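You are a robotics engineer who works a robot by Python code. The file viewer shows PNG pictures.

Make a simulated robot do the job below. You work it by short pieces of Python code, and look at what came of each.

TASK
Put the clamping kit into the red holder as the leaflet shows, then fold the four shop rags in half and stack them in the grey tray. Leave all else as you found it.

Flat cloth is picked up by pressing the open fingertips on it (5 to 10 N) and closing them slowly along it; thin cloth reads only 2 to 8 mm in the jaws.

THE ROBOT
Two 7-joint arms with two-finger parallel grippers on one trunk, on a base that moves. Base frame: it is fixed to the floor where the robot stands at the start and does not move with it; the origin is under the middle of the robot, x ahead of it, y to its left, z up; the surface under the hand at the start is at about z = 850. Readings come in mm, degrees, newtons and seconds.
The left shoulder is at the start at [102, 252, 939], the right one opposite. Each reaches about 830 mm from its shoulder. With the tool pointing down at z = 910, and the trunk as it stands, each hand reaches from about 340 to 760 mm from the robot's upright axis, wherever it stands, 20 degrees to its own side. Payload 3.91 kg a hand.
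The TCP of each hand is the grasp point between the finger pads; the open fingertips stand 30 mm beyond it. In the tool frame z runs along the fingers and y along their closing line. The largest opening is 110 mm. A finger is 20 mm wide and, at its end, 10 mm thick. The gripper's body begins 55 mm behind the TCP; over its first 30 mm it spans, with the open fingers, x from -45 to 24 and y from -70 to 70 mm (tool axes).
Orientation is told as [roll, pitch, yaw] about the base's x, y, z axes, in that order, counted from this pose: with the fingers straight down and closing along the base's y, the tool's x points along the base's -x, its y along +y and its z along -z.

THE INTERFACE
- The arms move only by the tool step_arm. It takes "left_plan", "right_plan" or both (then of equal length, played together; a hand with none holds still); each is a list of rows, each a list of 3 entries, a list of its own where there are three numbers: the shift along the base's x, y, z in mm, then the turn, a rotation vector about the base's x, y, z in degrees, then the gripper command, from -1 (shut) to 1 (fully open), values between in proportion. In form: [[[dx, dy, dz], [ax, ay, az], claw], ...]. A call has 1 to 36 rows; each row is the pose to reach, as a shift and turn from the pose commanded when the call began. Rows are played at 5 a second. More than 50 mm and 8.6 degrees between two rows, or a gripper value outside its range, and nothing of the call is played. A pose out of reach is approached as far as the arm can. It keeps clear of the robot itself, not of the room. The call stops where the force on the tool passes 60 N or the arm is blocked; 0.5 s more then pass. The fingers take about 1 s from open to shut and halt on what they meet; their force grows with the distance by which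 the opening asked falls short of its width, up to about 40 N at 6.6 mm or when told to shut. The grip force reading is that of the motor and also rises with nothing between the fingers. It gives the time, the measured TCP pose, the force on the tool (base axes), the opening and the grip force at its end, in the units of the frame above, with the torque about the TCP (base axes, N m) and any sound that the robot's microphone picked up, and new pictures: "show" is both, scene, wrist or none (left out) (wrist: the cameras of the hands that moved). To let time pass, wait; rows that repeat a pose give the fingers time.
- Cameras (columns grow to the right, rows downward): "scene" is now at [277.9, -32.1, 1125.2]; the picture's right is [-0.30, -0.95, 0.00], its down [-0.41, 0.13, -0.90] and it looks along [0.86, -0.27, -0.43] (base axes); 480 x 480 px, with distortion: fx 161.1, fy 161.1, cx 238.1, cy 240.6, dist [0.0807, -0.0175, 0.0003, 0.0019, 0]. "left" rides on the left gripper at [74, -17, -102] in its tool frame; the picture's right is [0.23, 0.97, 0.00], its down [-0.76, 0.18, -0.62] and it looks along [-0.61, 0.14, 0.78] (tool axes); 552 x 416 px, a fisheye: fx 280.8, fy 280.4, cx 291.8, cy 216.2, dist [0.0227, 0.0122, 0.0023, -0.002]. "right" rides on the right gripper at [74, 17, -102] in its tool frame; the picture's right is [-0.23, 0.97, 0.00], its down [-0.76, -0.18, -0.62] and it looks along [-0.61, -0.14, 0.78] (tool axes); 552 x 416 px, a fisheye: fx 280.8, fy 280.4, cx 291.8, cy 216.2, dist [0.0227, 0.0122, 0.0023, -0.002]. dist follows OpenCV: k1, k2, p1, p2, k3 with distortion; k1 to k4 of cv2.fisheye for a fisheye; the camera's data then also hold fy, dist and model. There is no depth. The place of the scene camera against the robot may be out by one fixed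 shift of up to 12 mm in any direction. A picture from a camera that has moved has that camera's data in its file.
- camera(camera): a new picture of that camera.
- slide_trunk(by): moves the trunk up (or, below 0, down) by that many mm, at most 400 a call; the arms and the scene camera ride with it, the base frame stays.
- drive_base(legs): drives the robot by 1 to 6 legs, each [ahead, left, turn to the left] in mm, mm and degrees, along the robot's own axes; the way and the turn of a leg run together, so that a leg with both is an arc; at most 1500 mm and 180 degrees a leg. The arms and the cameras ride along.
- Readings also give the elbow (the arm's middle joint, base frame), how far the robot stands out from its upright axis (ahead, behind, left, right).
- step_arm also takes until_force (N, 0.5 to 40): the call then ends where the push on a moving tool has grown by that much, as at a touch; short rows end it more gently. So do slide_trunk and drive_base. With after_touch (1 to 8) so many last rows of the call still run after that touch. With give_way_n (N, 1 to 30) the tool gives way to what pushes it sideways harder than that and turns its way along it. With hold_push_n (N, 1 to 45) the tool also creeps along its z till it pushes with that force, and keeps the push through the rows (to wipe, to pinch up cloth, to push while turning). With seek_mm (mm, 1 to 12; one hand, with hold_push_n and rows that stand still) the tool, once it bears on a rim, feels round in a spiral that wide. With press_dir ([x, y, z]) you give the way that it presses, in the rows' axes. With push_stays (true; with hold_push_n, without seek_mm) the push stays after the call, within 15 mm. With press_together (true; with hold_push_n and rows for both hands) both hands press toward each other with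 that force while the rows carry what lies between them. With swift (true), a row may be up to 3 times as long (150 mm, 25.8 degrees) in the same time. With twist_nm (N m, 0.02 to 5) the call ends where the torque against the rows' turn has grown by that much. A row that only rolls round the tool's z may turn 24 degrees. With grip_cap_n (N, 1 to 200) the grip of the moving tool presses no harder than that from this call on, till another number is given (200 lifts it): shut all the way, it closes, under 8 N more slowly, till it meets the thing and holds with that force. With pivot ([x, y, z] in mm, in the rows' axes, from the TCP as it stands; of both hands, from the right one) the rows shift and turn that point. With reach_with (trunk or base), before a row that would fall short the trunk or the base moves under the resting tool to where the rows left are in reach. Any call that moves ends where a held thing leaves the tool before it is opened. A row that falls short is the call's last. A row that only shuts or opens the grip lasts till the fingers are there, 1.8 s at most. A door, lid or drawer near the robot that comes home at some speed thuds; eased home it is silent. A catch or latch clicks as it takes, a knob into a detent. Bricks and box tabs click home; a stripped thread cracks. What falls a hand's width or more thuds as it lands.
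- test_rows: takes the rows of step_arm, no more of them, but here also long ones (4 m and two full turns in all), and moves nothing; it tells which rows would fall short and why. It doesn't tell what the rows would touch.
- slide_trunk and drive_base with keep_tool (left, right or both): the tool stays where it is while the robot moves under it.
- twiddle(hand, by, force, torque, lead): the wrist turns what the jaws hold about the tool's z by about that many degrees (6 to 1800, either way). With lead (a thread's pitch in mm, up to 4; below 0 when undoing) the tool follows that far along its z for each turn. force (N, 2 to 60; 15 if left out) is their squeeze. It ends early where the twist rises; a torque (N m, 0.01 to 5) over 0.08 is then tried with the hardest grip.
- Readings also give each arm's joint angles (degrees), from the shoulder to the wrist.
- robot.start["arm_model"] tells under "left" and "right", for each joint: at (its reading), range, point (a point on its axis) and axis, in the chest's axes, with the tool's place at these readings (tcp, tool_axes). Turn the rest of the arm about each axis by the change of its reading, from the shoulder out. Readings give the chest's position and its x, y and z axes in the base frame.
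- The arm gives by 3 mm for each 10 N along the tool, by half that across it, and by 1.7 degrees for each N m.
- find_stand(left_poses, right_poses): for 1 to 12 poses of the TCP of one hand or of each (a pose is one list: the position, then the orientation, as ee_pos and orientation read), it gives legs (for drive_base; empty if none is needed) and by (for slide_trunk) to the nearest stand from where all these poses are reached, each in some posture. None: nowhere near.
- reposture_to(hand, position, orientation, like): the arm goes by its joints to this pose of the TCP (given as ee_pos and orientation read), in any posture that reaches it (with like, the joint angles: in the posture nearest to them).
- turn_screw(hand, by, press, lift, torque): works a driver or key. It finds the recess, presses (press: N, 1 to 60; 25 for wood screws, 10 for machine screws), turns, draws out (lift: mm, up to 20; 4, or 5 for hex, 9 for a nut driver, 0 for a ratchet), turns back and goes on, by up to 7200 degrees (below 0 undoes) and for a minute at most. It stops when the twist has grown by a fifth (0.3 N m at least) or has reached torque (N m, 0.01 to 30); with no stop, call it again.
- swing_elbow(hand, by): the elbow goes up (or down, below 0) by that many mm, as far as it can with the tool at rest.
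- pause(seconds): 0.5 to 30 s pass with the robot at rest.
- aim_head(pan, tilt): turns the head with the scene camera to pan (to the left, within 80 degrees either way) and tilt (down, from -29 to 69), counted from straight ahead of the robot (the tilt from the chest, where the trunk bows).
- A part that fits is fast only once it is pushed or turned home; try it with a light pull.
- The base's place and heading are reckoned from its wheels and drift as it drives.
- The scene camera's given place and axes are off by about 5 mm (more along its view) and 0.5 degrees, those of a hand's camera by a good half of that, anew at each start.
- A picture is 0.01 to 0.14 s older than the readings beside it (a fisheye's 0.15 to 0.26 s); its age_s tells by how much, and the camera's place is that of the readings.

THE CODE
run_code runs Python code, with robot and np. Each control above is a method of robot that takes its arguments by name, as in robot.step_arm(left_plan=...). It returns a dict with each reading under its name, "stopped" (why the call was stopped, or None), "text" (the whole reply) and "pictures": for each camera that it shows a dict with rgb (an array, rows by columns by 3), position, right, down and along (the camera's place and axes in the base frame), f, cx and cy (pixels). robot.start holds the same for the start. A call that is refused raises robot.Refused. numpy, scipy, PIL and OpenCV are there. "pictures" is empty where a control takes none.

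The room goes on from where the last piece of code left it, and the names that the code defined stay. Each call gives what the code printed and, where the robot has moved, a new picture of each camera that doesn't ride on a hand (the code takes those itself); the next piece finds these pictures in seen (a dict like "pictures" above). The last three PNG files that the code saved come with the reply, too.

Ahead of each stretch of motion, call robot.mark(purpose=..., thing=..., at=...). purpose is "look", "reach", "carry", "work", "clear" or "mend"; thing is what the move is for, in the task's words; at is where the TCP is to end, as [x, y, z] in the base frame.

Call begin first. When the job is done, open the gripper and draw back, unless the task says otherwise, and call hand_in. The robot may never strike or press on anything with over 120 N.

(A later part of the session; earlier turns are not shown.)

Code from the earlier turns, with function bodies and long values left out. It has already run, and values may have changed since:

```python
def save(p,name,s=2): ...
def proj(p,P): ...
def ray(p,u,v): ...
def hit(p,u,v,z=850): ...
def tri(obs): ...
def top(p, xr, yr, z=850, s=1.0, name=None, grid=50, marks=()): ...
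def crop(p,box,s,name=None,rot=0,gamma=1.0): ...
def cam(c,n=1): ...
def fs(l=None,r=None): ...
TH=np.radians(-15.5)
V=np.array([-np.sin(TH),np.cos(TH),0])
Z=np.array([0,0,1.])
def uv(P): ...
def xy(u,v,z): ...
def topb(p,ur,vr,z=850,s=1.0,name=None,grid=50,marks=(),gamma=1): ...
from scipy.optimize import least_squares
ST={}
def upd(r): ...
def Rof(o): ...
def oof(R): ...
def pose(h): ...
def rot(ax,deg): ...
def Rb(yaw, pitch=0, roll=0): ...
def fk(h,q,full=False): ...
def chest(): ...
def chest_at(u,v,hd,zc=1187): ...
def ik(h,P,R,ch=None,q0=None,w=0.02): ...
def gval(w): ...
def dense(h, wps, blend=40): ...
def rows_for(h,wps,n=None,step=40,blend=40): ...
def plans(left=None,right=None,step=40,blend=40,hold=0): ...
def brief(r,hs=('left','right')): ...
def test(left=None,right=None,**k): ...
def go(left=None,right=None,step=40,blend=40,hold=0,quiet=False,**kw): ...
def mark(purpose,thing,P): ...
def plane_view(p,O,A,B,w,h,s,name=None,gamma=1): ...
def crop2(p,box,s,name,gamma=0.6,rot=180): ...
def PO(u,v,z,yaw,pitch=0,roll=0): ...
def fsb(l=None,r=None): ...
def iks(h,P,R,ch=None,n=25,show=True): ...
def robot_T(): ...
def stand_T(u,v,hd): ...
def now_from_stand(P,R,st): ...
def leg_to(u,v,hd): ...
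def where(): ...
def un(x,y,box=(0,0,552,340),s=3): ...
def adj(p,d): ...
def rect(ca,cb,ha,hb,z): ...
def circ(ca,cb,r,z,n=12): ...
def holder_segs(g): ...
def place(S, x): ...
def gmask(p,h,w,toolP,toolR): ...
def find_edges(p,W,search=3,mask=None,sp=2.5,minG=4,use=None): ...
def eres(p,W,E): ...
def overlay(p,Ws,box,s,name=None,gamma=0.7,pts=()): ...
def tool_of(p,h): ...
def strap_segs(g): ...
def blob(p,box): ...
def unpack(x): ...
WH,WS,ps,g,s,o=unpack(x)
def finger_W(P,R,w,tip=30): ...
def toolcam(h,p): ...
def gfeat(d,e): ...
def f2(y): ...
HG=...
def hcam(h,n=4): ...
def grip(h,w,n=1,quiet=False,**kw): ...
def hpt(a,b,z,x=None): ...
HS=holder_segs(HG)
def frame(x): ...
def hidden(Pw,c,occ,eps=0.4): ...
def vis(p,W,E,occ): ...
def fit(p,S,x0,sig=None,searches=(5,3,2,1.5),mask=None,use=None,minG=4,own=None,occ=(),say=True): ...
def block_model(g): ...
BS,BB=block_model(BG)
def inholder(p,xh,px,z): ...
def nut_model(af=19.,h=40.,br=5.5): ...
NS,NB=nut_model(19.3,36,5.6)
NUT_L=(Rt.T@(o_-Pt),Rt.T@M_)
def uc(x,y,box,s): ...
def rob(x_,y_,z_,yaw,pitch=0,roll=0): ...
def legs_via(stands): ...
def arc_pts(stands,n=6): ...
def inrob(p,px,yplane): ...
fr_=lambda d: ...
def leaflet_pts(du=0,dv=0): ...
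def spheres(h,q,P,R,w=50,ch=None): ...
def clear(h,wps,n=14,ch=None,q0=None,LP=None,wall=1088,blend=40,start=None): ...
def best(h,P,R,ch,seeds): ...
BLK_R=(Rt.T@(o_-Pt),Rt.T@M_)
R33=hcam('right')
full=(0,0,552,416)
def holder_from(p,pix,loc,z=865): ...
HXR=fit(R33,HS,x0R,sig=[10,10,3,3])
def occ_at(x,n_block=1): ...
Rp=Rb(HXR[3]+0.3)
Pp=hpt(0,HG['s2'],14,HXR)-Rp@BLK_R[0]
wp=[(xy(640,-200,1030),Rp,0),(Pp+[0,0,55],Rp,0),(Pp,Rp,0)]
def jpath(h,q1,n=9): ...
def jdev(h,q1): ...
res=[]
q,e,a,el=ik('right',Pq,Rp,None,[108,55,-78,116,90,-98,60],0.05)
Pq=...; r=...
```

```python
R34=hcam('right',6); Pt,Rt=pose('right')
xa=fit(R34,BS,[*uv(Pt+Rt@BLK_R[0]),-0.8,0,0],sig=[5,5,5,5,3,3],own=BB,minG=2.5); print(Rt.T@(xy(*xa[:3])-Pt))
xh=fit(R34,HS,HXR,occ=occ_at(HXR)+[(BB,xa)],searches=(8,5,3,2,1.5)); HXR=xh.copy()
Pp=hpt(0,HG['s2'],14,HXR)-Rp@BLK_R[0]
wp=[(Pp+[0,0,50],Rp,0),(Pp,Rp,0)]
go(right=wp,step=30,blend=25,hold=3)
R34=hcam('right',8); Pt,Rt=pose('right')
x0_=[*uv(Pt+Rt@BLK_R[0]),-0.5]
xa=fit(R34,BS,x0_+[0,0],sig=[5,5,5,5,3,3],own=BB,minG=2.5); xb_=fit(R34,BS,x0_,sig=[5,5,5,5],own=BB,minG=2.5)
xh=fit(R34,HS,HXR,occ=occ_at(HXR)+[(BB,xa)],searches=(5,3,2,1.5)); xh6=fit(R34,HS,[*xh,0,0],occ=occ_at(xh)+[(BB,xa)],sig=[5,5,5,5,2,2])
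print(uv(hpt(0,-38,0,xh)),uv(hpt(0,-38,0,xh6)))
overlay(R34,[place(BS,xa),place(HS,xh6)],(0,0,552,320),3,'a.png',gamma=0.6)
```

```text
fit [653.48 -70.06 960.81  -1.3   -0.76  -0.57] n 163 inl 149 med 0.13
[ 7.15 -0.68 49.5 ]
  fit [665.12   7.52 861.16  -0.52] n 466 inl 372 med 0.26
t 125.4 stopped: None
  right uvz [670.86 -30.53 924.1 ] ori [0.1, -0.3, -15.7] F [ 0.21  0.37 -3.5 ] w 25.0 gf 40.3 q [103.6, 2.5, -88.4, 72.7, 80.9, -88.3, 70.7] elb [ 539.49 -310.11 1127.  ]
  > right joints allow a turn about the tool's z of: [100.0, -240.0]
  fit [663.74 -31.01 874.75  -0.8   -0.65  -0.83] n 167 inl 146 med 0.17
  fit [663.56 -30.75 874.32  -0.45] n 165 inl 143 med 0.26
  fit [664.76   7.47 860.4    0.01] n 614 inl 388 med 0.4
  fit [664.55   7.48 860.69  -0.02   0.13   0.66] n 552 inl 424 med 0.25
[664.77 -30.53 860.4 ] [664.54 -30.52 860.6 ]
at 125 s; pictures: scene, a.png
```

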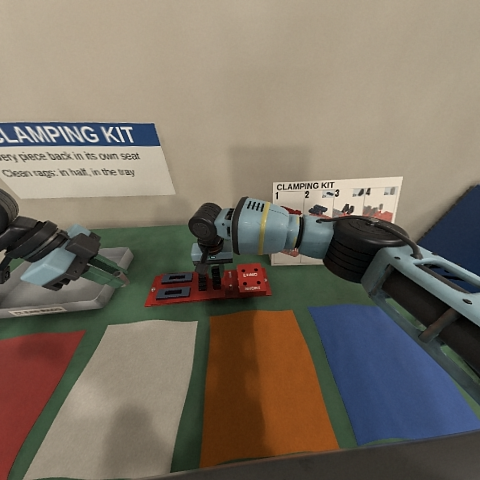

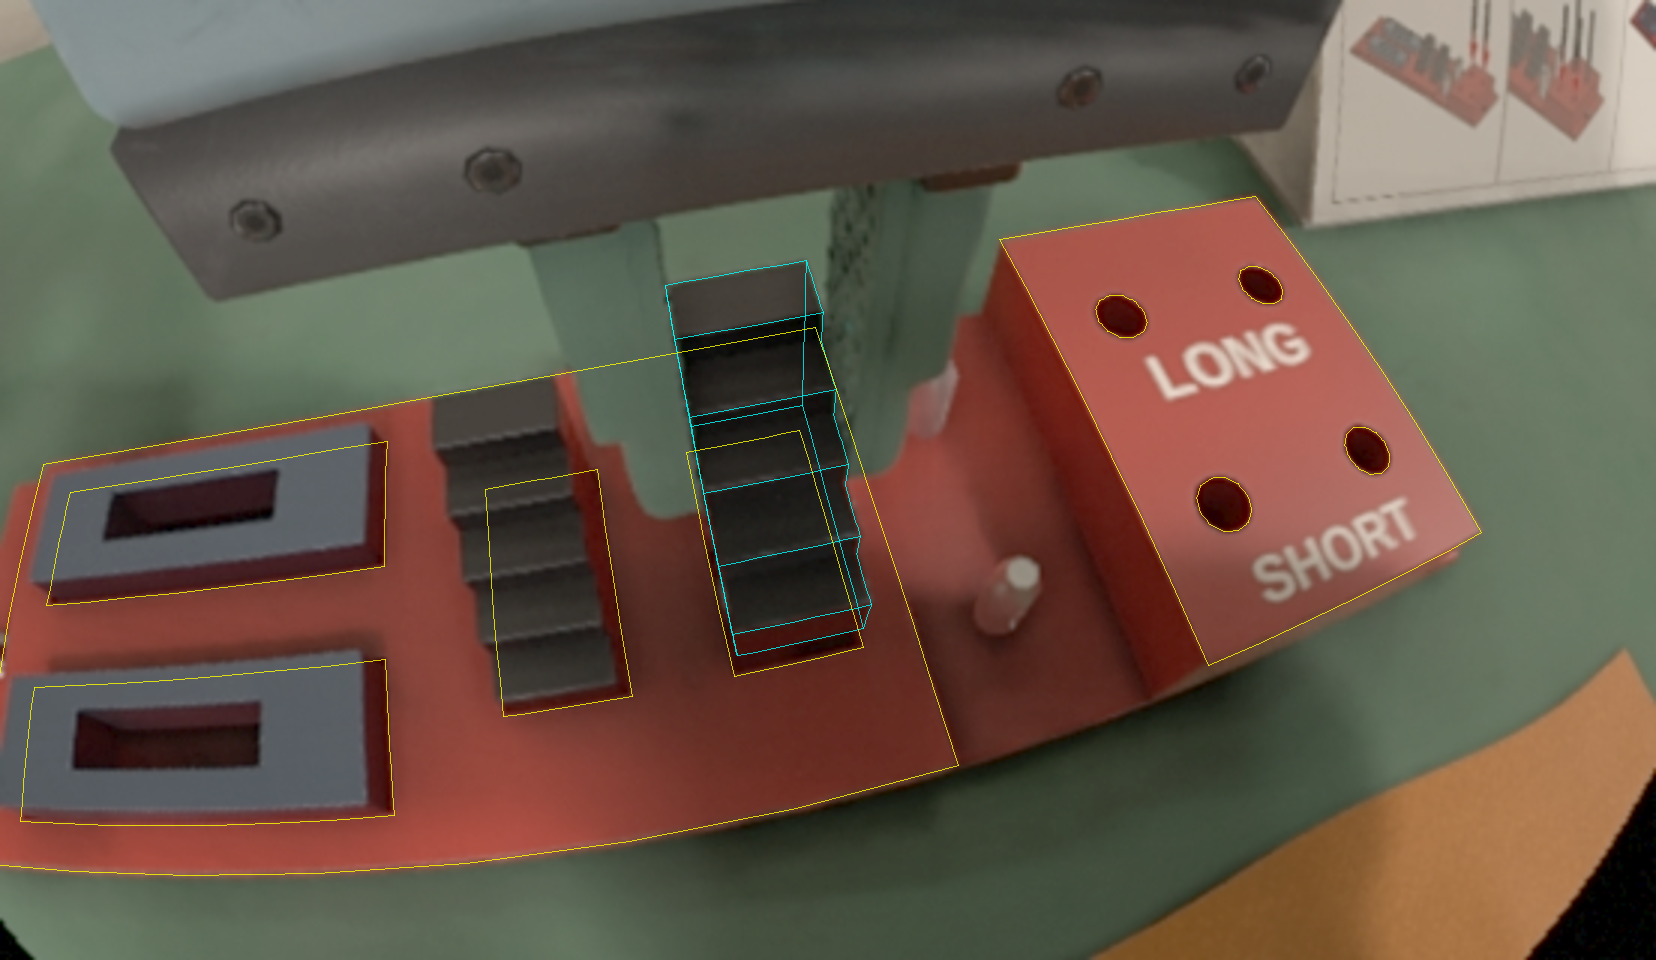

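```python
HXR=xh6[:4].copy()
Pt,Rt=pose('right'); tgt=hpt(0,-38,0,xh6); bc=(xy(*xa[:3])+xy(*xb_[:3]))/2; d=tgt-bc; d[2]=0; dy=xh6[3]-(xa[3]+xb_[3])/2; print(uv(d),dy)
Rn=rot(Z,dy)@Rt
r=go(right=[(Pt+d+[0,0,-7],Rn,0),(Pt+d+[0,0,-28],Rn,0)],step=5,blend=3,until_force=7)
R35=hcam('right'); Pt2,_=pose('right'); print('sank',Pt[2]-Pt2[2])
x4=fit(R35,BS,[*uv(bc+Pt2-Pt),0],sig=[5,5,5,5],own=BB,minG=2.5); xh3=fit(R35,HS,xh6,occ=occ_at(xh)+[(BB,x4)],sig=[5,5,5,5,2,2])
x1=fit(R35,BS,[*uv(hpt(0,10,-7,xh3)),0],sig=[5,5,5,5],own=BB,minG=2.5)
overlay(R35,[place(BS,x4),place(HS,xh3)],(100,40,500,320),4,'a.png',gamma=0.6)
```

```text
[0.89 0.36 0.  ] 0.6080407037166605
t 127.5 stopped: stopped in row 8 (right hand): the force on the tool changed by as much as was asked; the commanded pose now lies on the row's line, as far along as the tool got
  right uvz [671.92 -30.24 903.7 ] ori [0.1, -0.3, -15.2] F [ 0.16  0.56 -2.7 ] w 25.0 gf 39.3 q [102.6, 2.1, -90.3, 71.3, 80.5, -86.0, 69.7] elb [ 538.06 -308.32 1118.9 ]
  > right joints allow a turn about the tool's z of: [100.0, -240.0]
  > stopped in row 8 (right hand): the force on the tool changed by as much as was asked; the commanded pose now lies on the row's line, as far along as the tool got
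sank 20.399999999999977
  fit [664.96 -30.23 853.86   0.23] n 151 inl 116 med 0.31
  fit [665.22   7.42 860.69   0.01   0.2    0.28] n 490 inl 408 med 0.27
  fit [664.79  17.38 853.71  -0.48] n 199 inl 163 med 0.21
at 127 s; pictures: scene, a.png
```

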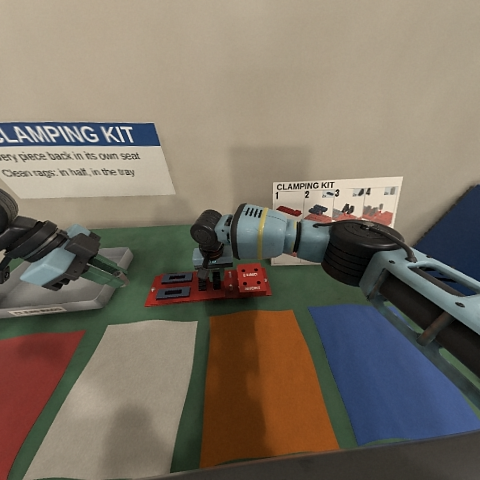

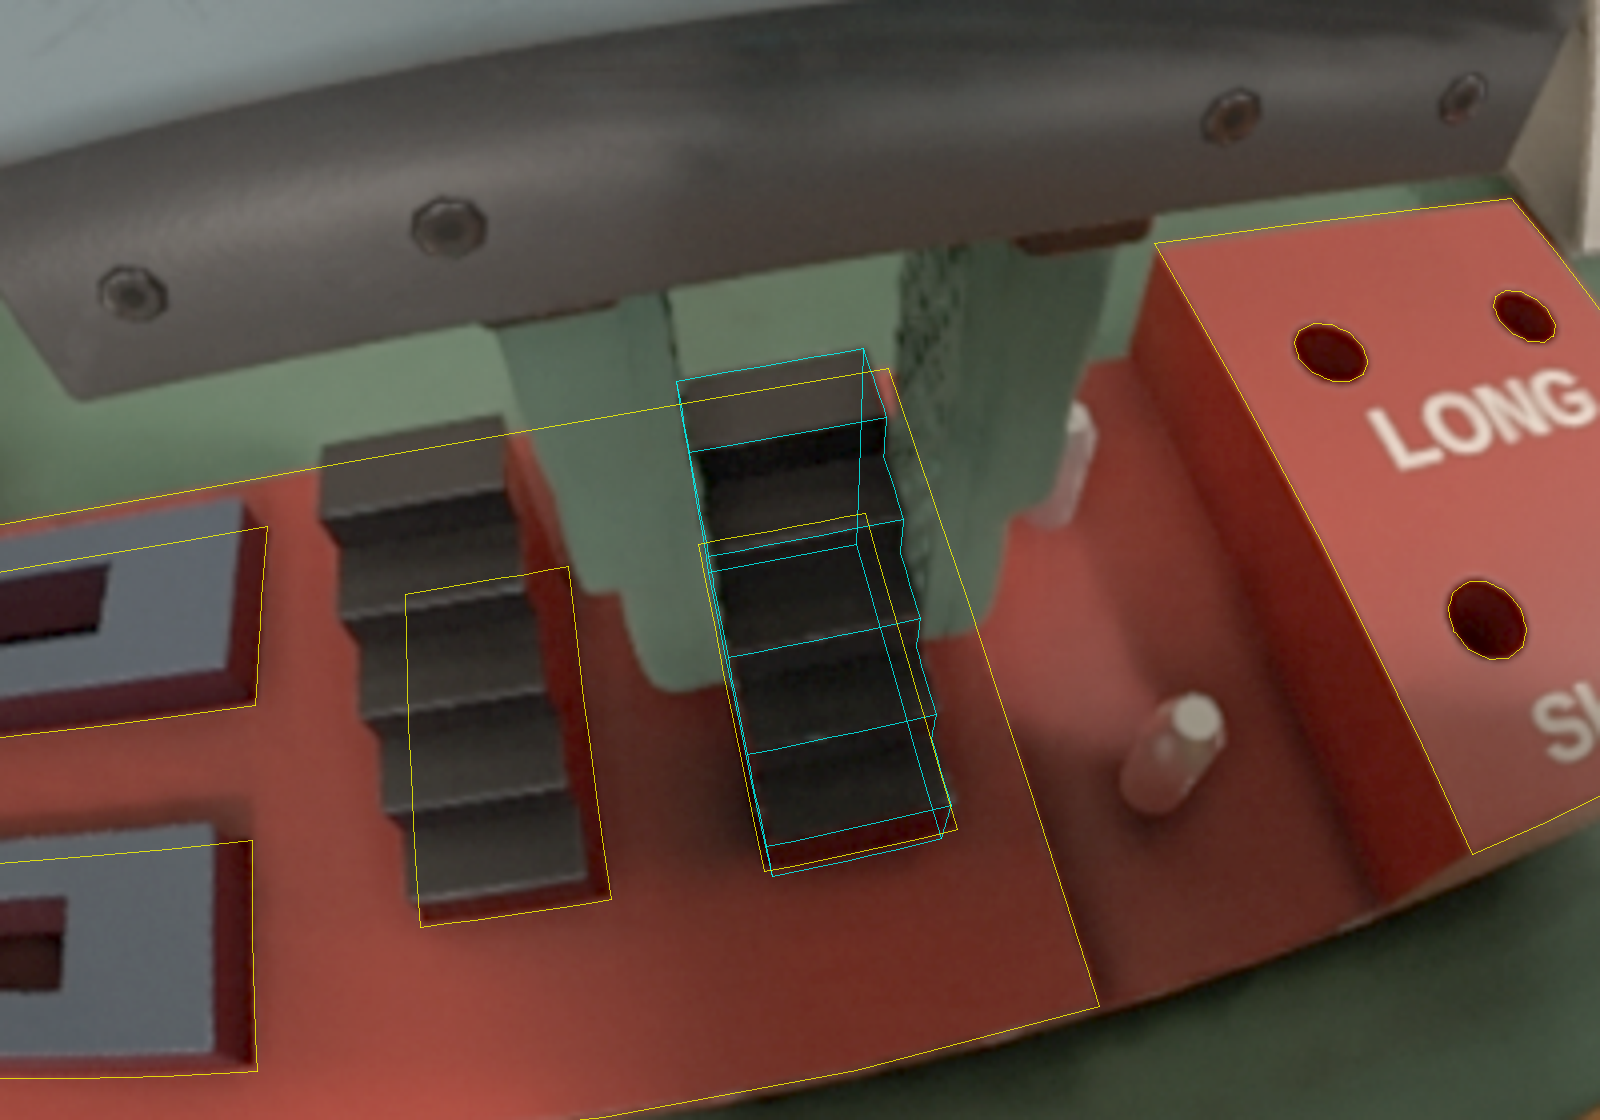

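```python
c_=uv(hit(R33,*un(884,683,full,2),884)); xn=fit(R33,NS,[c_[0],c_[1],848,0],own=NB,sig=[10,10,2,10],searches=(4,3,2))
Pt,Rt=pose('right'); mark('clear','second step block',Pt+[0,0,60])
grip('right',31.5,quiet=True)
go(right=[(Pt+[0,0,62],Rt,31.5)],step=25,quiet=True)
Rg=Rb(xn[3],15); Pg=xy(xn[0],xn[1],848+25)-Rg@[0,0,18]; Pp=Pg-Rg@[0,0,50]
wr=[(Pt+[0,0,95]-40*V,Rt,36),(xy(530,-480,1000),Rb(0,10),46),(Pp+[0,0,15],Rg,46),(Pp,Rg,46)]
HXL=np.array([664.,8.5,865.5,-0.1])
Rn=Rb(-85,25); Pn=hpt(26,-83,17+14,HXL)-Rn@NUT_L[0]
wl=[(xy(640,80,1030),Rn,0),(Pn+[0,0,45],Rn,0),(Pn,Rn,0)]
test(left=wl,right=wr)
mark('carry','first coupling nut',Pn-[0,0,39])
go(left=wl,right=wr,step=40,blend=35,hold=3)
L36=hcam('left',8); Pt,Rt=pose('left')
xa=fit(L36,NS,[*uv(Pt+Rt@NUT_L[0]),-85,0,0],sig=[3,3,3,3,2,2],own=NB)
xh=fit(L36,HS,HXL,occ=occ_at(HXL,2)+[(NB,xa)],searches=(5,3,2,1.5)); xh6=fit(L36,HS,[*xh,0,0],occ=occ_at(xh,2)+[(NB,xa)],sig=[5,5,5,5,2,2])
PEG=np.array(circ(26,-83,3,17)+circ(-26,-83,3,17),float)
print(uv(hpt(26,-83,17,xh)),uv(hpt(26,-83,17,xh6)))
overlay(L36,[place(NS,xa),place(HS,xh6),place(PEG,xh6)],(60,0,500,300),3,'a.png',gamma=0.7)
```

```text
fit [ 500.71 -585.91  848.43    1.9 ] n 48 inl 39 med 0.26
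every row is in reach
t 133.6 stopped: None
  left uvz [688.38 -66.04 937.3 ] ori [0.2, -25.0, -100.8] F [ 0.89  1.28 -0.4 ] w 18.2 gf 40.2 q [91.5, 20.4, -71.4, 86.9, 79.5, -76.3, -24.5] elb [ 509.95  267.92 1069.8 ]
  right uvz [ 483.47 -587.05  938.7 ] ori [-0.1, -14.9, -13.7] F [ 0.25  0.59 -1.  ] w 46.0 gf 0.0 q [99.8, 107.6, -90.8, 125.3, 80.7, -63.0, 18.4] elb [ 141.1  -655.12 1192.8 ]
  > left joints allow a turn about the tool's z of: [140.0, -200.0]
  > right joints allow a turn about the tool's z of: [150.0, -190.0]
  fit [688.99 -74.78 896.44 -84.81   0.07   0.49] n 74 inl 73 med 0.08
  fit [666.36   9.98 865.42  -0.  ] n 184 inl 167 med 0.13
  fit [667.12  10.08 865.73  -0.31   0.18   0.54] n 179 inl 174 med 0.09
[692.36 -73.03 882.42] [692.82 -73.11 882.22]
at 134 s; pictures: scene, a.png
```

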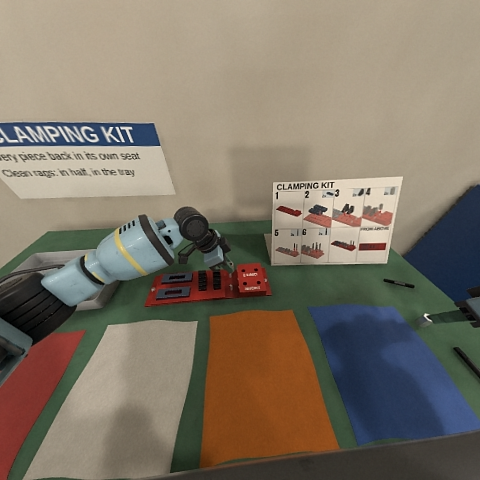

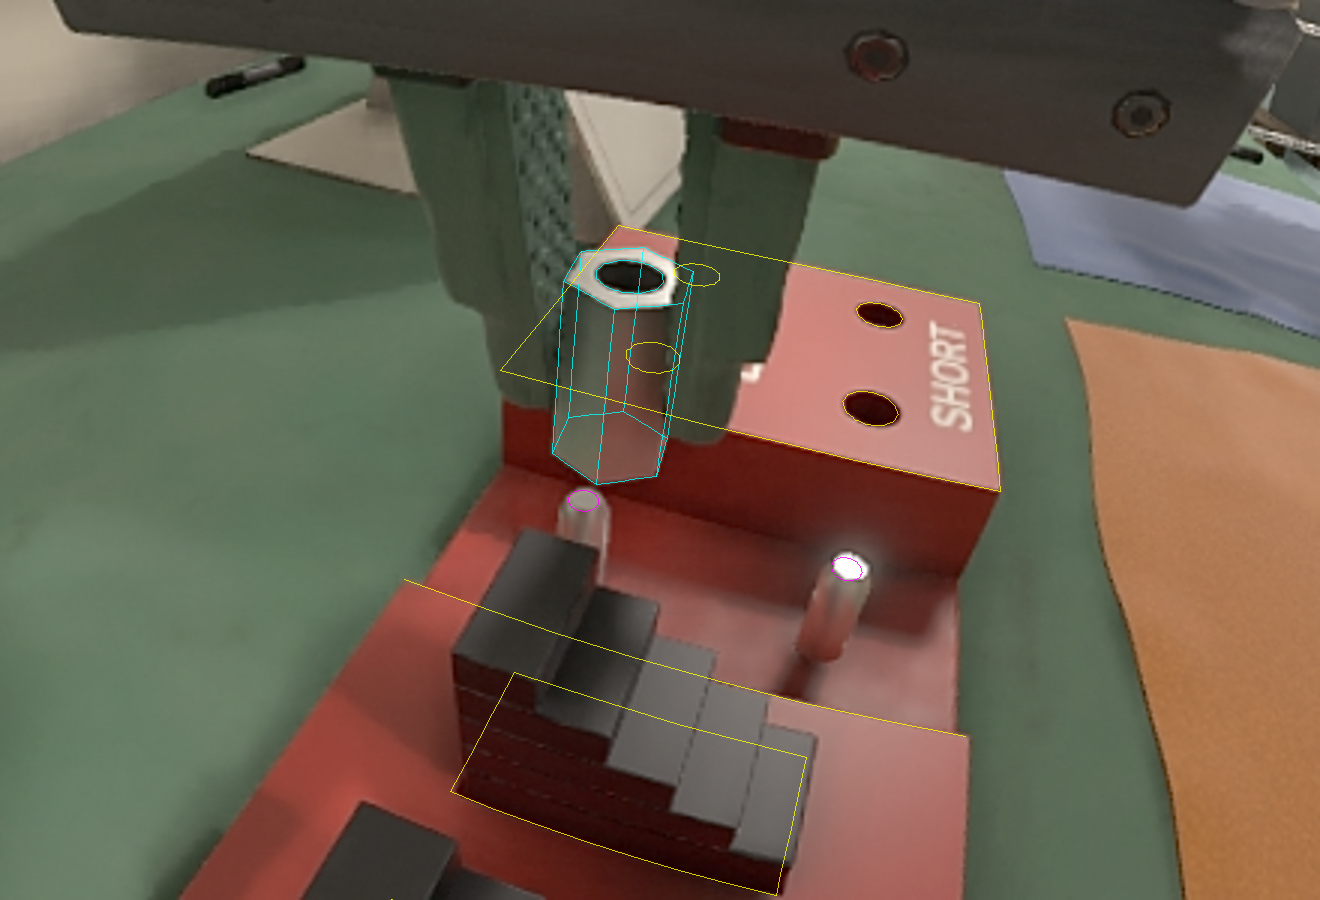

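```python
HXL=xh6[:4].copy()
Pt,Rt=pose('left'); d=hpt(26,-83,17,xh6)-xy(*xa[:3]); d[2]=0
r=go(left=[(Pt+d+[0,0,-6],Rt,0),(Pt+d+[0,0,-45],Rt,0)],step=5,blend=2,until_force=6)
Pt2,Rt2=pose('left'); print('sank',Pt[2]-Pt2[2])
L37=hcam('left',6); x4=fit(L37,NS,[*uv(Pt2+Rt2@NUT_L[0]),-85,0,0],sig=[3,3,3,3,2,2],own=NB,occ=occ_at(HXL,2))
xh3=fit(L37,HS,xh6,occ=occ_at(xh,2)+[(NB,x4)],sig=[5,5,5,5,2,2])
overlay(L37,[place(NS,x4),place(HS,xh3)],(60,0,500,300),3,'a.png',gamma=0.7)
R37=hcam('right',8); xn2=fit(R37,NS,xn,own=NB,searches=(10,6,3,2,1.5))
overlay(R37,[place(NS,xn2)],(180,60,420,260),5,'b.png',gamma=0.8)
```

```text
t 136.3 stopped: stopped in row 11 (left hand): the force on the tool changed by as much as was asked; the commanded pose now lies on the row's line, as far along as the tool got
  left uvz [692.63 -64.14 901.  ] ori [0.2, -25.0, -100.8] F [1.03 1.53 0.3 ] w 18.2 gf 40.0 q [89.1, 20.2, -73.4, 84.2, 78.2, -72.7, -27.0] elb [ 505.37  265.72 1056.8 ]
  > left joints allow a turn about the tool's z of: [140.0, -230.0]
  > stopped in row 11 (left hand): the force on the tool changed by as much as was asked; the commanded pose now lies on the row's line, as far along as the tool got
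sank 36.299999999999955
  fit [693.21 -72.73 860.3  -83.94   0.17   0.68] n 27 inl 27 med 0.16
  fit [667.54   9.43 866.13  -0.29   0.26   0.43] n 110 inl 106 med 0.09
  fit [ 501.9  -583.88  849.07    1.73] n 104 inl 102 med 0.16
at 136 s; pictures: scene, a.png, b.png
```

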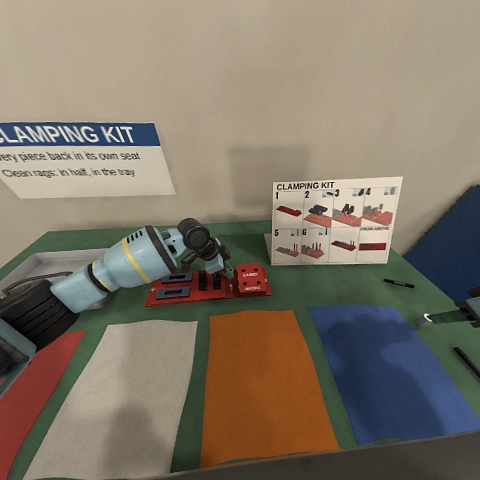

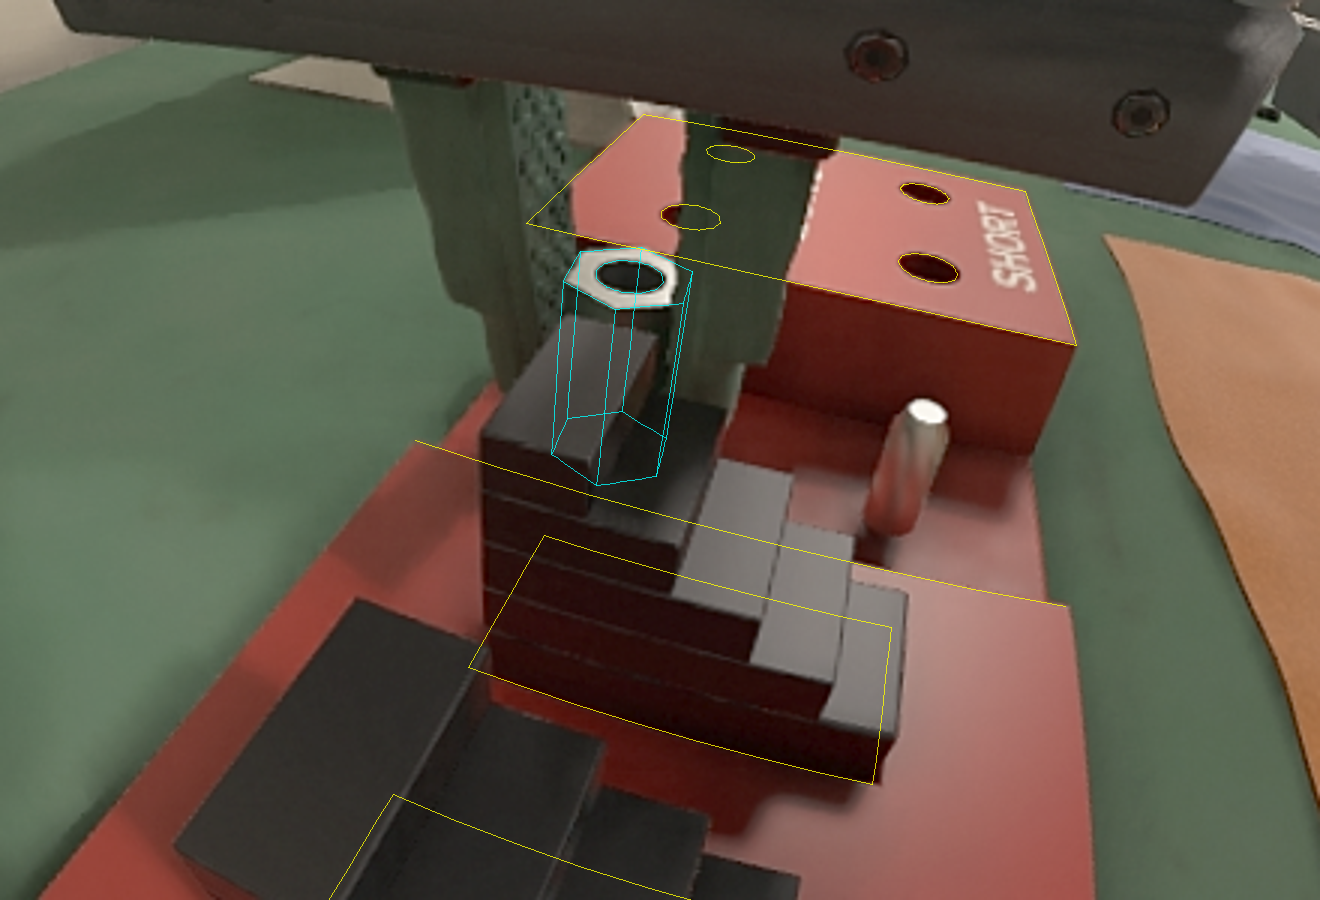

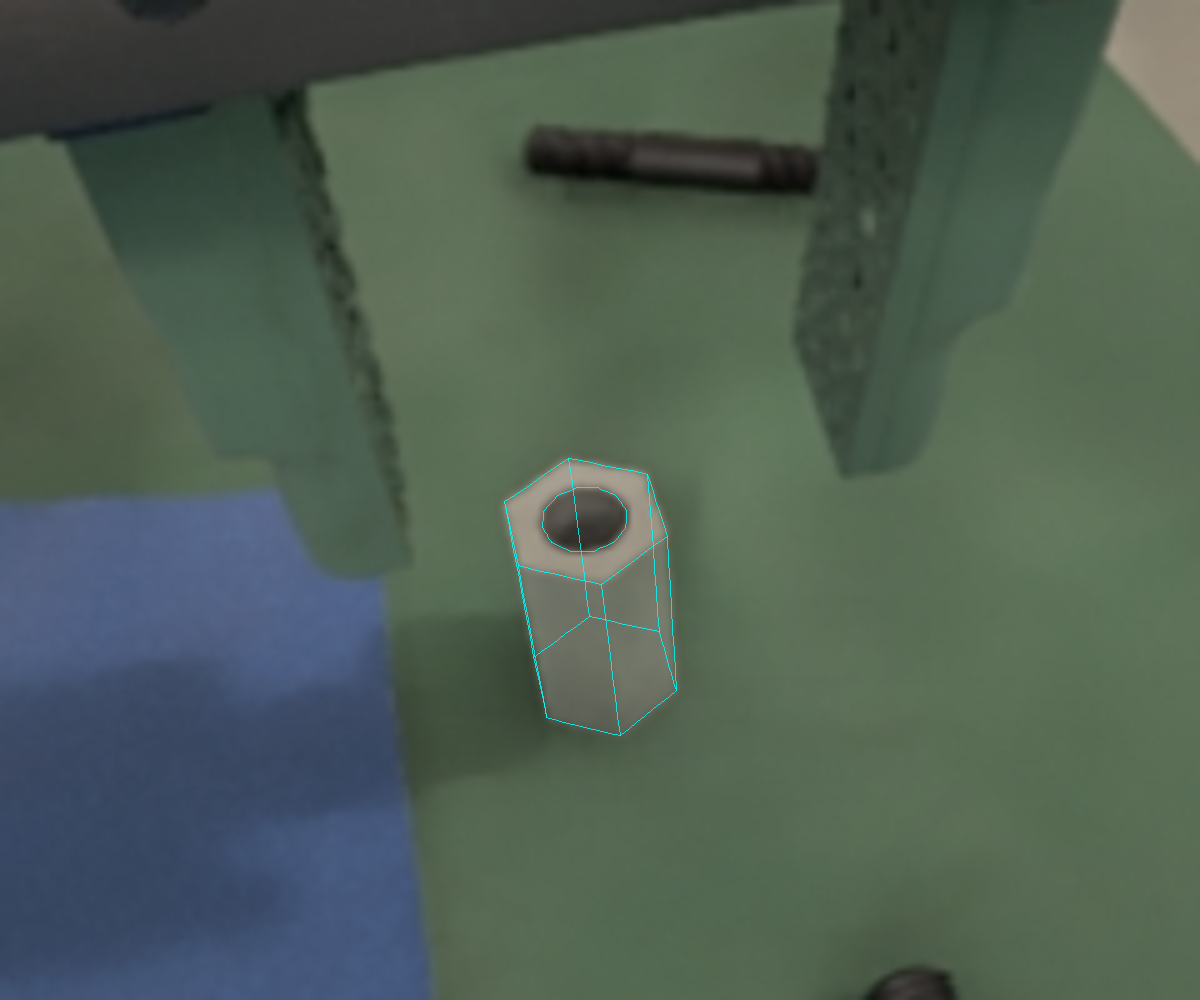

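```python
Pt,Rt=pose('left'); mark('clear','first coupling nut',Pt+[0,0,55])
grip('left',29,quiet=True)
go(left=[(Pt+[0,0,30],Rt,29),(Pt+[0,0,62]+8*V,Rt,29)],step=25,quiet=True)
L38=hcam('left')
xn=xn2.copy(); Rg=Rb(xn[3],15); Pg=xy(xn[0],xn[1],xn[2]+25)-Rg@[0,0,18]
Rs=Rb(-89,-40); Ps=xy(563,590,860)-Rs@[0,0,25]
wl=[(xy(640,120,1030),Rb(-87,10),34),(xy(570,430,1000),Rb(-89,-30),40),(Ps-Rs@[0,0,60]+[0,0,15],Rs,40)]
test(left=wl)
mark('reach','second coupling nut',Pg)
go(left=wl,right=[(Pg-Rg@[0,0,30],Rg,42),(Pg,Rg,42)],step=42,blend=40,hold=3)
R38=hcam('right',8); xn3=fit(R38,NS,xn,own=NB)
Pt,Rt=pose('right'); c_=Rt.T@(xy(xn3[0],xn3[1],xn3[2]+25)-Pt); print('nut in tool',c_)
L39=hcam('left',6); crop(L39,(0,0,552,320),3,'b.png',rot=180,gamma=0.7); crop(L38,(60,0,500,300),3,'a.png',rot=180,gamma=0.7)
```

```text
every row is in reach
t 142.6 stopped: None
  left uvz [563.65 536.02 939.4 ] ori [0.2, 40.0, -103.9] F [-1.25 -1.49  0.4 ] w 41.2 gf 0.0 q [93.3, 81.8, -84.2, 104.3, 47.8, -95.3, -63.5] elb [ 278.89  501.99 1153.2 ]
  right uvz [ 497.16 -583.67  891.3 ] ori [-0.1, -14.9, -13.7] F [-0.16  0.58 -1.1 ] w 43.0 gf 0.0 q [96.1, 102.5, -95.5, 121.7, 75.4, -55.7, 21.8] elb [ 169.46 -659.71 1186.1 ]
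  > left joints allow a turn about the tool's z of: [110.0, -230.0]
  > right joints allow a turn about the tool's z of: [150.0, -190.0]
  fit [ 502.29 -583.79  848.75    0.03] n 133 inl 114 med 0.21
nut in tool [-0.44 -0.25 18.28]
at 143 s; pictures: scene, b.png, a.png
```

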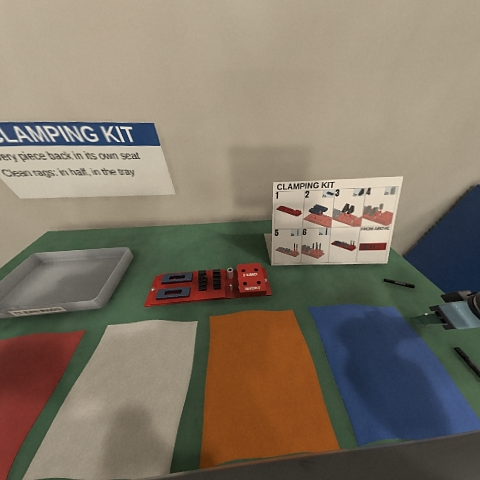

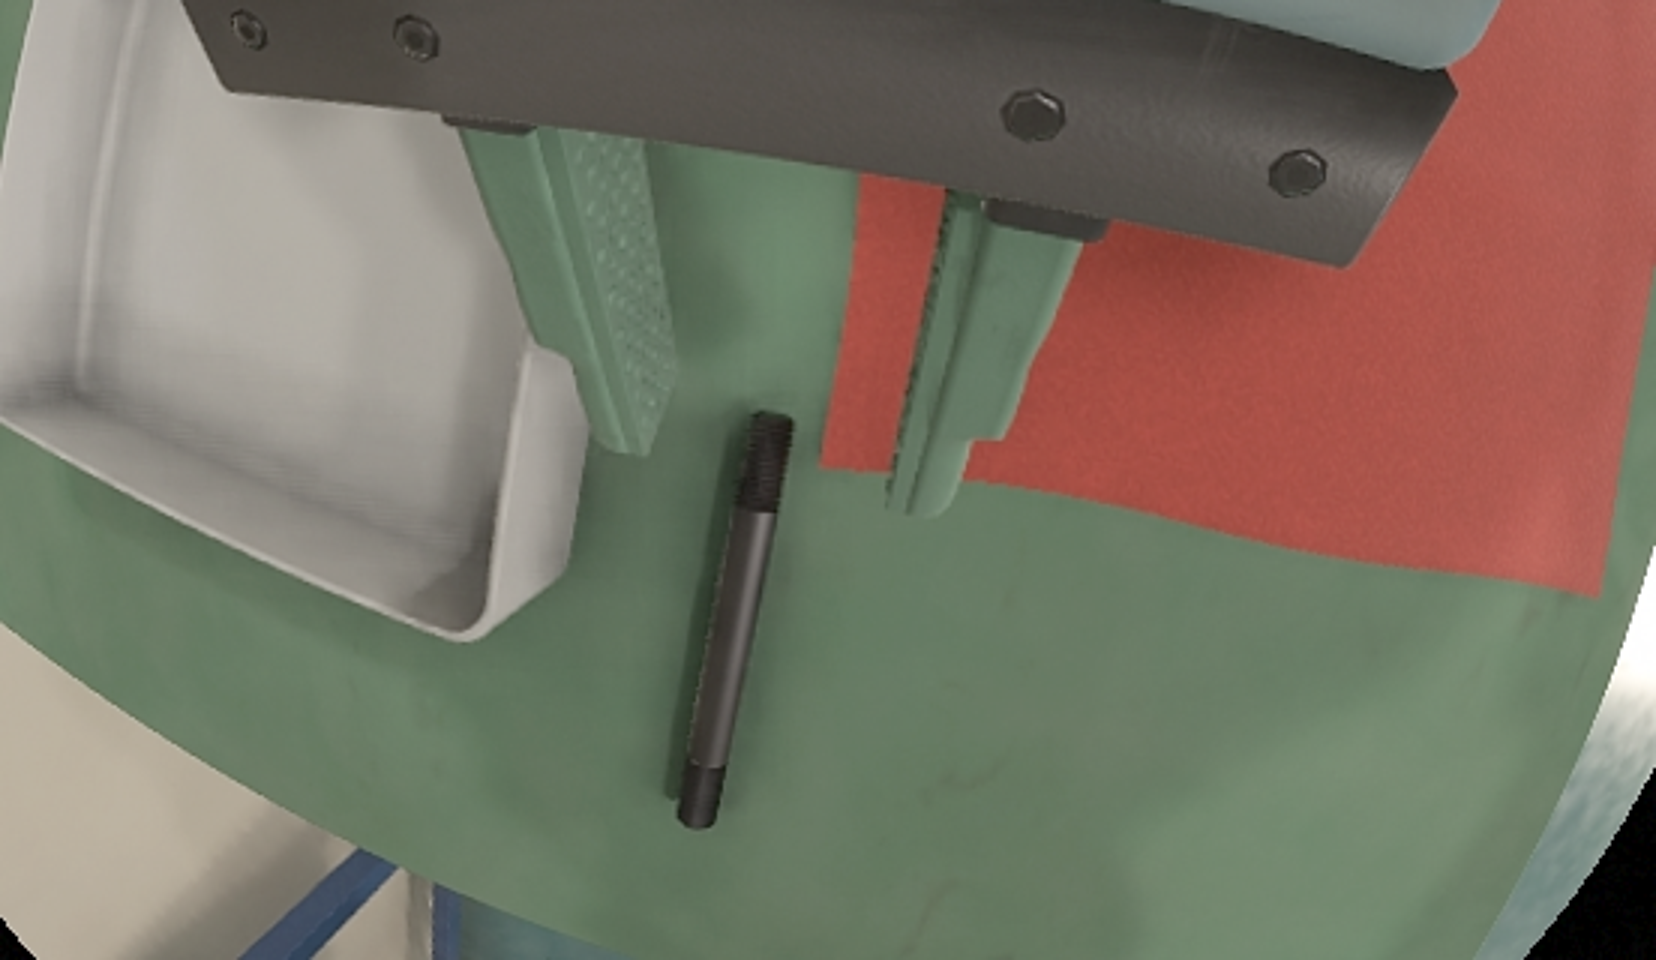

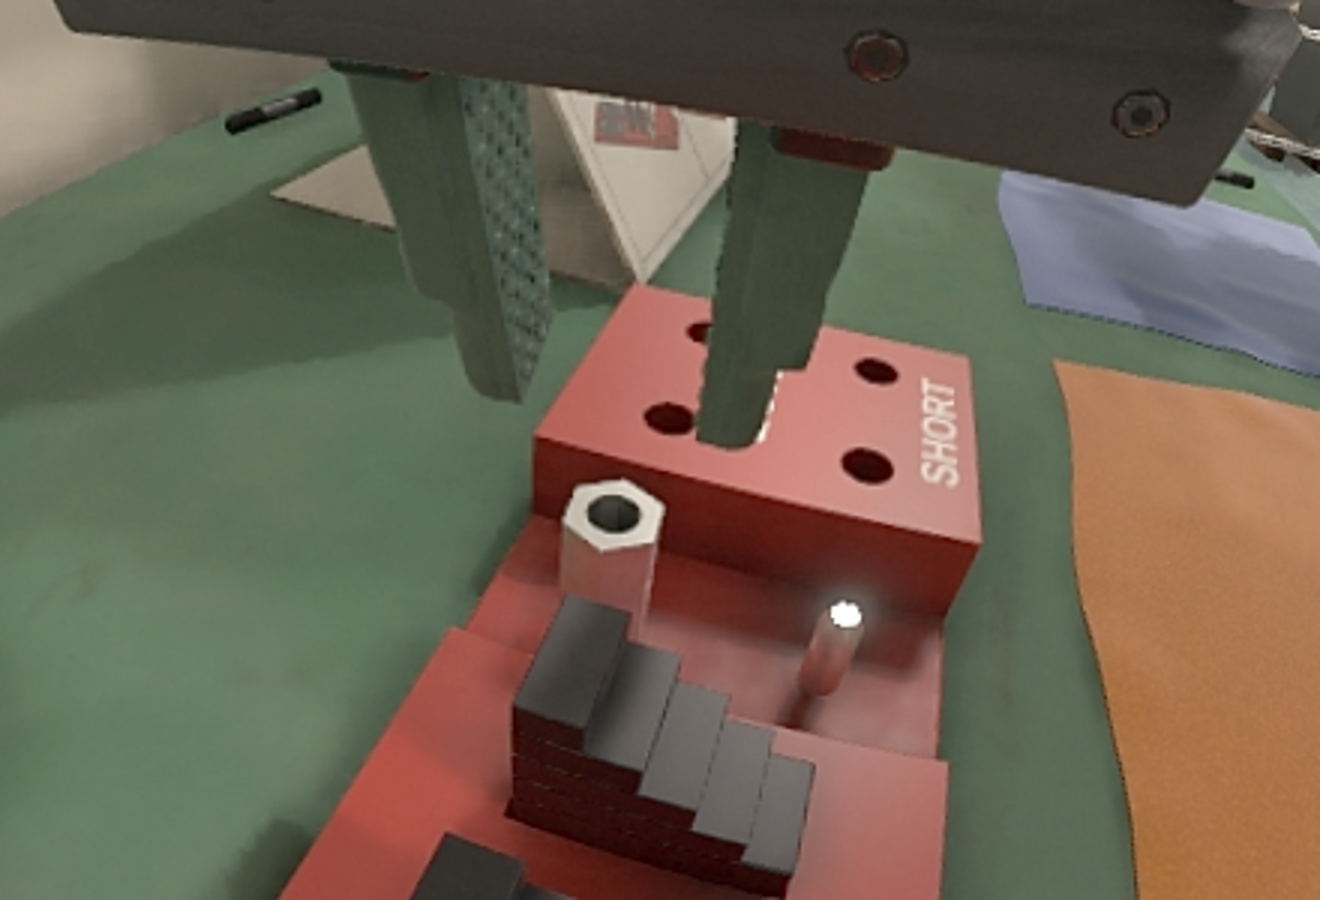

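```python
r=grip('right',0,n=2)
R40=hcam('right',8); xn4=fit(R40,NS,[*xn3,0,0],own=NB,sig=[3,3,3,3,1,1])
Pt,Rt=pose('right'); o_,M_=frame(xn4); NUT_R=(Rt.T@(o_-Pt),Rt.T@M_)
HXR=np.array([665.,7.5,860.7,0])
Rn=Rb(88,15); Pn=hpt(-26,-83,17+14,HXR)-Rn@NUT_R[0]
wr=[(Pt+[0,0,70],Rt,0),(xy(570,-300,1000),Rb(50,15),0),(Pn+[0,0,45],Rn,0),(Pn,Rn,0)]
test(right=wr)
mark('carry','second coupling nut',Pn-[0,0,38])
go(right=wr,step=40,blend=35,hold=3)
R41=hcam('right',8); Pt,Rt=pose('right')
xa=fit(R41,NS,[*uv(Pt+Rt@NUT_R[0]),88,0,0],sig=[3,3,3,3,2,2],own=NB)
def occ_all(x,nn=1): return occ_at(x,2)+[(NB,[*uv(hpt(a,-83,-7,x)),0]) for a in(26,-26)[:nn]]
xh=fit(R41,HS,HXR,occ=occ_all(HXR)+[(NB,xa)],searches=(8,5,3,2,1.5)); xh6=fit(R41,HS,[*xh,0,0],occ=occ_all(xh)+[(NB,xa)],sig=[5,5,5,5,2,2])
print(uv(hpt(-26,-83,17,xh)),uv(hpt(-26,-83,17,xh6)))
overlay(R41,[place(NS,xa),place(HS,xh6),place(PEG,xh6)],(60,0,500,300),3,'a.png',gamma=0.7)
```

```text
t 143.6 stopped: None
  right uvz [ 497.09 -583.79  891.3 ] ori [-0.1, -14.9, -13.7] F [-0.04  0.51 -1.2 ] w 18.2 gf 39.6 q [96.1, 102.5, -95.5, 121.7, 75.4, -55.7, 21.8] elb [ 169.46 -659.71 1186.1 ]
  > right joints allow a turn about the tool's z of: [150.0, -190.0]
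  fit [ 502.23 -583.93  848.57    1.12   -0.02    0.62] n 58 inl 57 med 0.13
every row is in reach
t 148.1 stopped: None
  right uvz [638.34 -80.54 934.3 ] ori [0.1, -15.1, 72.5] F [ 0.37 -0.21 -1.4 ] w 18.2 gf 39.9 q [102.5, 21.2, -87.3, 95.6, 84.3, -75.3, -13.9] elb [ 527.   -418.48 1123.1 ]
  > right joints allow a turn about the tool's z of: [190.0, -150.0]
  fit [638.13 -76.21 892.79  87.07   0.12   0.22] n 66 inl 66 med 0.1
  fit [666.19   6.08 860.11  -0.17] n 308 inl 268 med 0.18
  fit [666.13   5.96 859.82  -0.18  -0.2    0.3 ] n 308 inl 268 med 0.13
[639.94 -76.84 877.11] [639.96 -76.89 877.24]
at 148 s; pictures: scene, a.png
```

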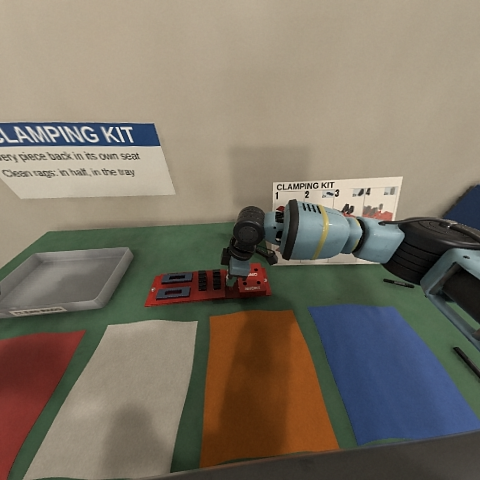

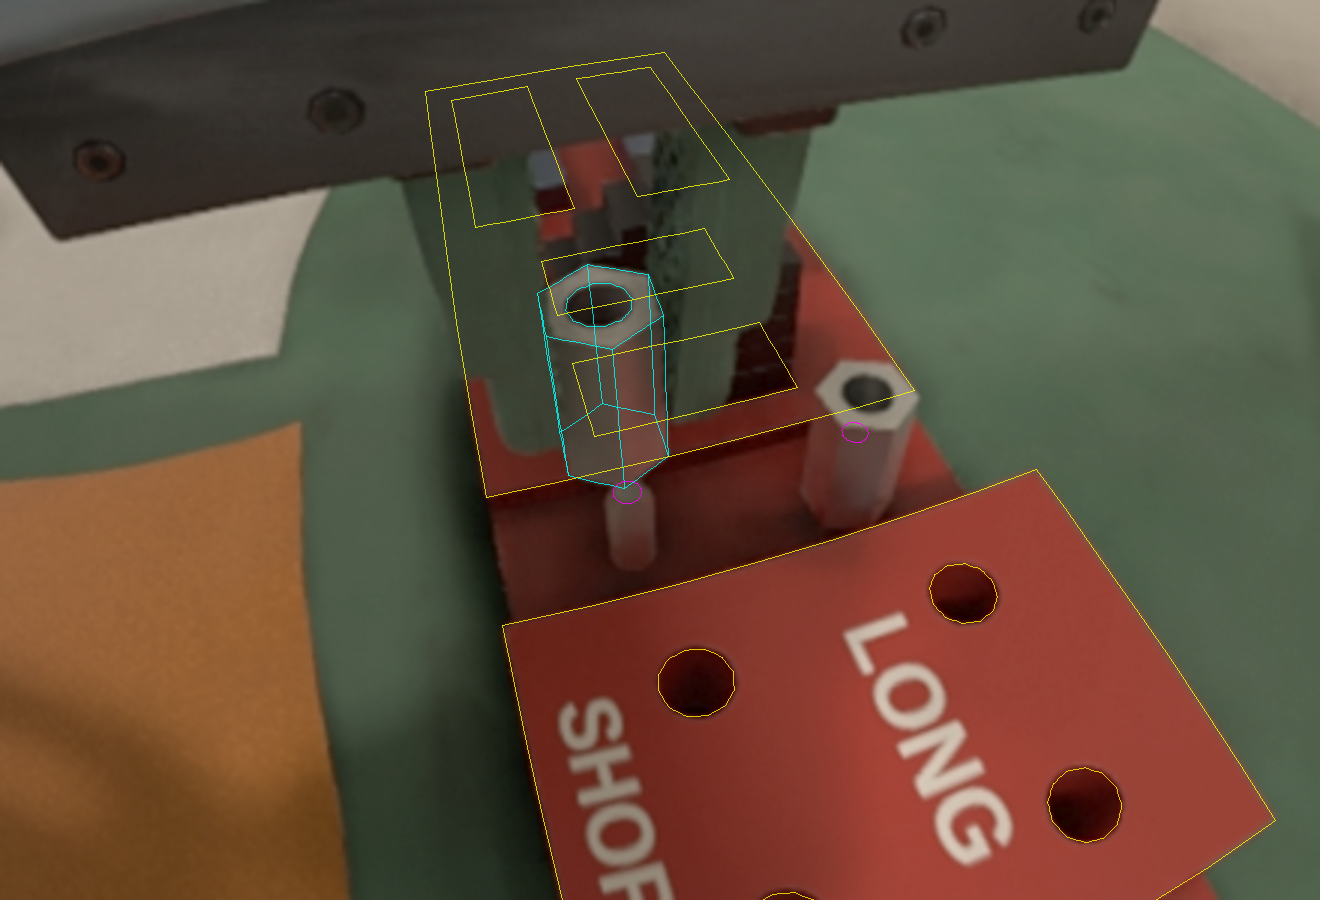

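```python
HXR=xh6[:4].copy()
Pt,Rt=pose('right'); d=hpt(-26,-83,17,xh6)-xy(*xa[:3]); d[2]=0
r=go(right=[(Pt+d+[0,0,-6],Rt,0),(Pt+d+[0,0,-46],Rt,0)],step=5,blend=2,until_force=6)
Pt2,Rt2=pose('right'); print('sank',Pt[2]-Pt2[2],'nut bottom vs plate top',xa[2]+Pt2[2]-Pt[2]-xh6[2])
def stud_segs(A,B,r,c):
    a=(B-A)/np.linalg.norm(B-A); S=[]
    w=c-A; w=w-a*(w@a); D=np.linalg.norm(w); w=w/D; n=np.cross(a,w); sn=r/D; cs=np.sqrt(1-sn*sn)
    for sg in(1,-1):
        o=r*(sg*cs*n+sn*w); S.append((A+o+2*a,B+o-2*a))
    for E,sg in((A,-1),(B,1)):
        facing=(c-E)@(a*sg)>0; ww=-w if facing else w   # outer arc of each end
        pts=[E+(r-0.5)*(np.cos(t)*n+np.sin(t)*ww) for t in np.linspace(0.45,np.pi-0.45,5)]
        S+=[(pts[i],pts[i+1]) for i in range(4)]
    return np.array(S)
def fit_gen(p,mk,x0,sig,searches=(5,3,2,1.5),mask=None,minG=4,occ=(),sp=2.0):
    x0=np.array(x0,float);x=x0.copy();m=p.get('mask') if mask is None else mask
    for se in searches:
        W=mk(x);E=find_edges(p,W,se,m,minG=minG,sp=sp);c=se/4
        if occ:
            i=E[:,0].astype(int); P=W[i,0]+E[:,1:2]*(W[i,1]-W[i,0]); E=E[~hidden(P,p['position'],occ,-1.0)]
        def f(x):
            r=eres(p,mk(x),E); return np.r_[np.sign(r)*np.sqrt(np.log1p((r/c)**2))*0.7,(x-x0)/np.array(sig)]
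        x=least_squares(f,x,max_nfev=25).x
    r=eres(p,mk(x),E); print('  fit',x,'n',len(r),'ends',[int(((E[:,0]>=a)&(E[:,0]<a+4)).sum()) for a in(2,6)],'inl',int((np.abs(r)<0.5).sum()),'med',round(float(np.median(np.abs(r))),2)); return x
def lying(p):  # x: u,v,z,yaw,L,r ; A is the end at -f
    def mk(x):
        f=rot(Z,np.degrees(TH)+x[3])[:,0]; c=xy(*x[:3]); return stud_segs(c-f*x[4]/2,c+f*x[4]/2,x[5],p['position'])
    return mk
def lying_from(p,pa,pb,z):
    A=uv(hit(p,*pa,z));B=uv(hit(p,*pb,z));d=B-A; return np.r_[(A+B)/2,np.degrees(np.arctan2(d[1],d[0])),np.linalg.norm(d),5.8]
x0_=lying_from(L39,un(698,820,(0,0,552,320),3),un(772,415,(0,0,552,320),3),858); print(x0_)
xs=fit_gen(L39,lying(L39),x0_,[10,10,0.1,5,10,1]); xs_b=fit_gen(L39,lying(L39),[*xs[:4],125,xs[5]],[10,10,5,5,.01,1])
overlay(L39,[lying(L39)(xs)],(240,30,360,200),7,'a.png')
print('tray rim',[uv(hit(L39,*un(*q,(0,0,552,320),3),z)) for q in[(485,600),(525,360)] for z in(893,903)],'tray foot',[uv(hit(L39,*un(*q,(0,0,552,320),3),853)) for q in[(568,565),(587,440)]],'rag',uv(hit(L39,*un(822,467,(0,0,552,320),3),854)))
```

```text
t 150.9 stopped: stopped in row 11 (right hand): the force on the tool changed by as much as was asked; the commanded pose now lies on the row's line, as far along as the tool got
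  right uvz [640.75 -81.01 896.7 ] ori [0.1, -15.2, 72.5] F [ 0.56 -0.16 -0.9 ] w 18.2 gf 40.2 q [98.8, 20.7, -88.7, 93.4, 81.1, -72.7, -15.4] elb [ 523.23 -415.38 1102.  ]
  > right joints allow a turn about the tool's z of: [190.0, -150.0]
  > stopped in row 11 (right hand): the force on the tool changed by as much as was asked; the commanded pose now lies on the row's line, as far along as the tool got
sank 37.59999999999991 nut bottom vs plate top -4.629115356440934
[571.27 623.93 858.   -88.48 123.57   5.8 ]
  fit [571.65 623.83 858.   -88.94 122.91   6.18] n 129 ends [4, 4] inl 119 med 0.17
  fit [572.1  625.45 854.59 -88.93 125.     6.28] n 127 ends [4, 4] inl 118 med 0.17
tray rim [array([626.57, 617.03, 893.  ]), array([621.75, 611.73, 903.  ]), array([625.2 , 557.24, 893.  ]), array([620.47, 555.43, 903.  ])] tray foot [array([621.43, 618.82, 853.  ]), array([621.82, 581.78, 853.  ])] rag [558.13 573.14 854.  ]
at 151 s; pictures: scene, a.png
```

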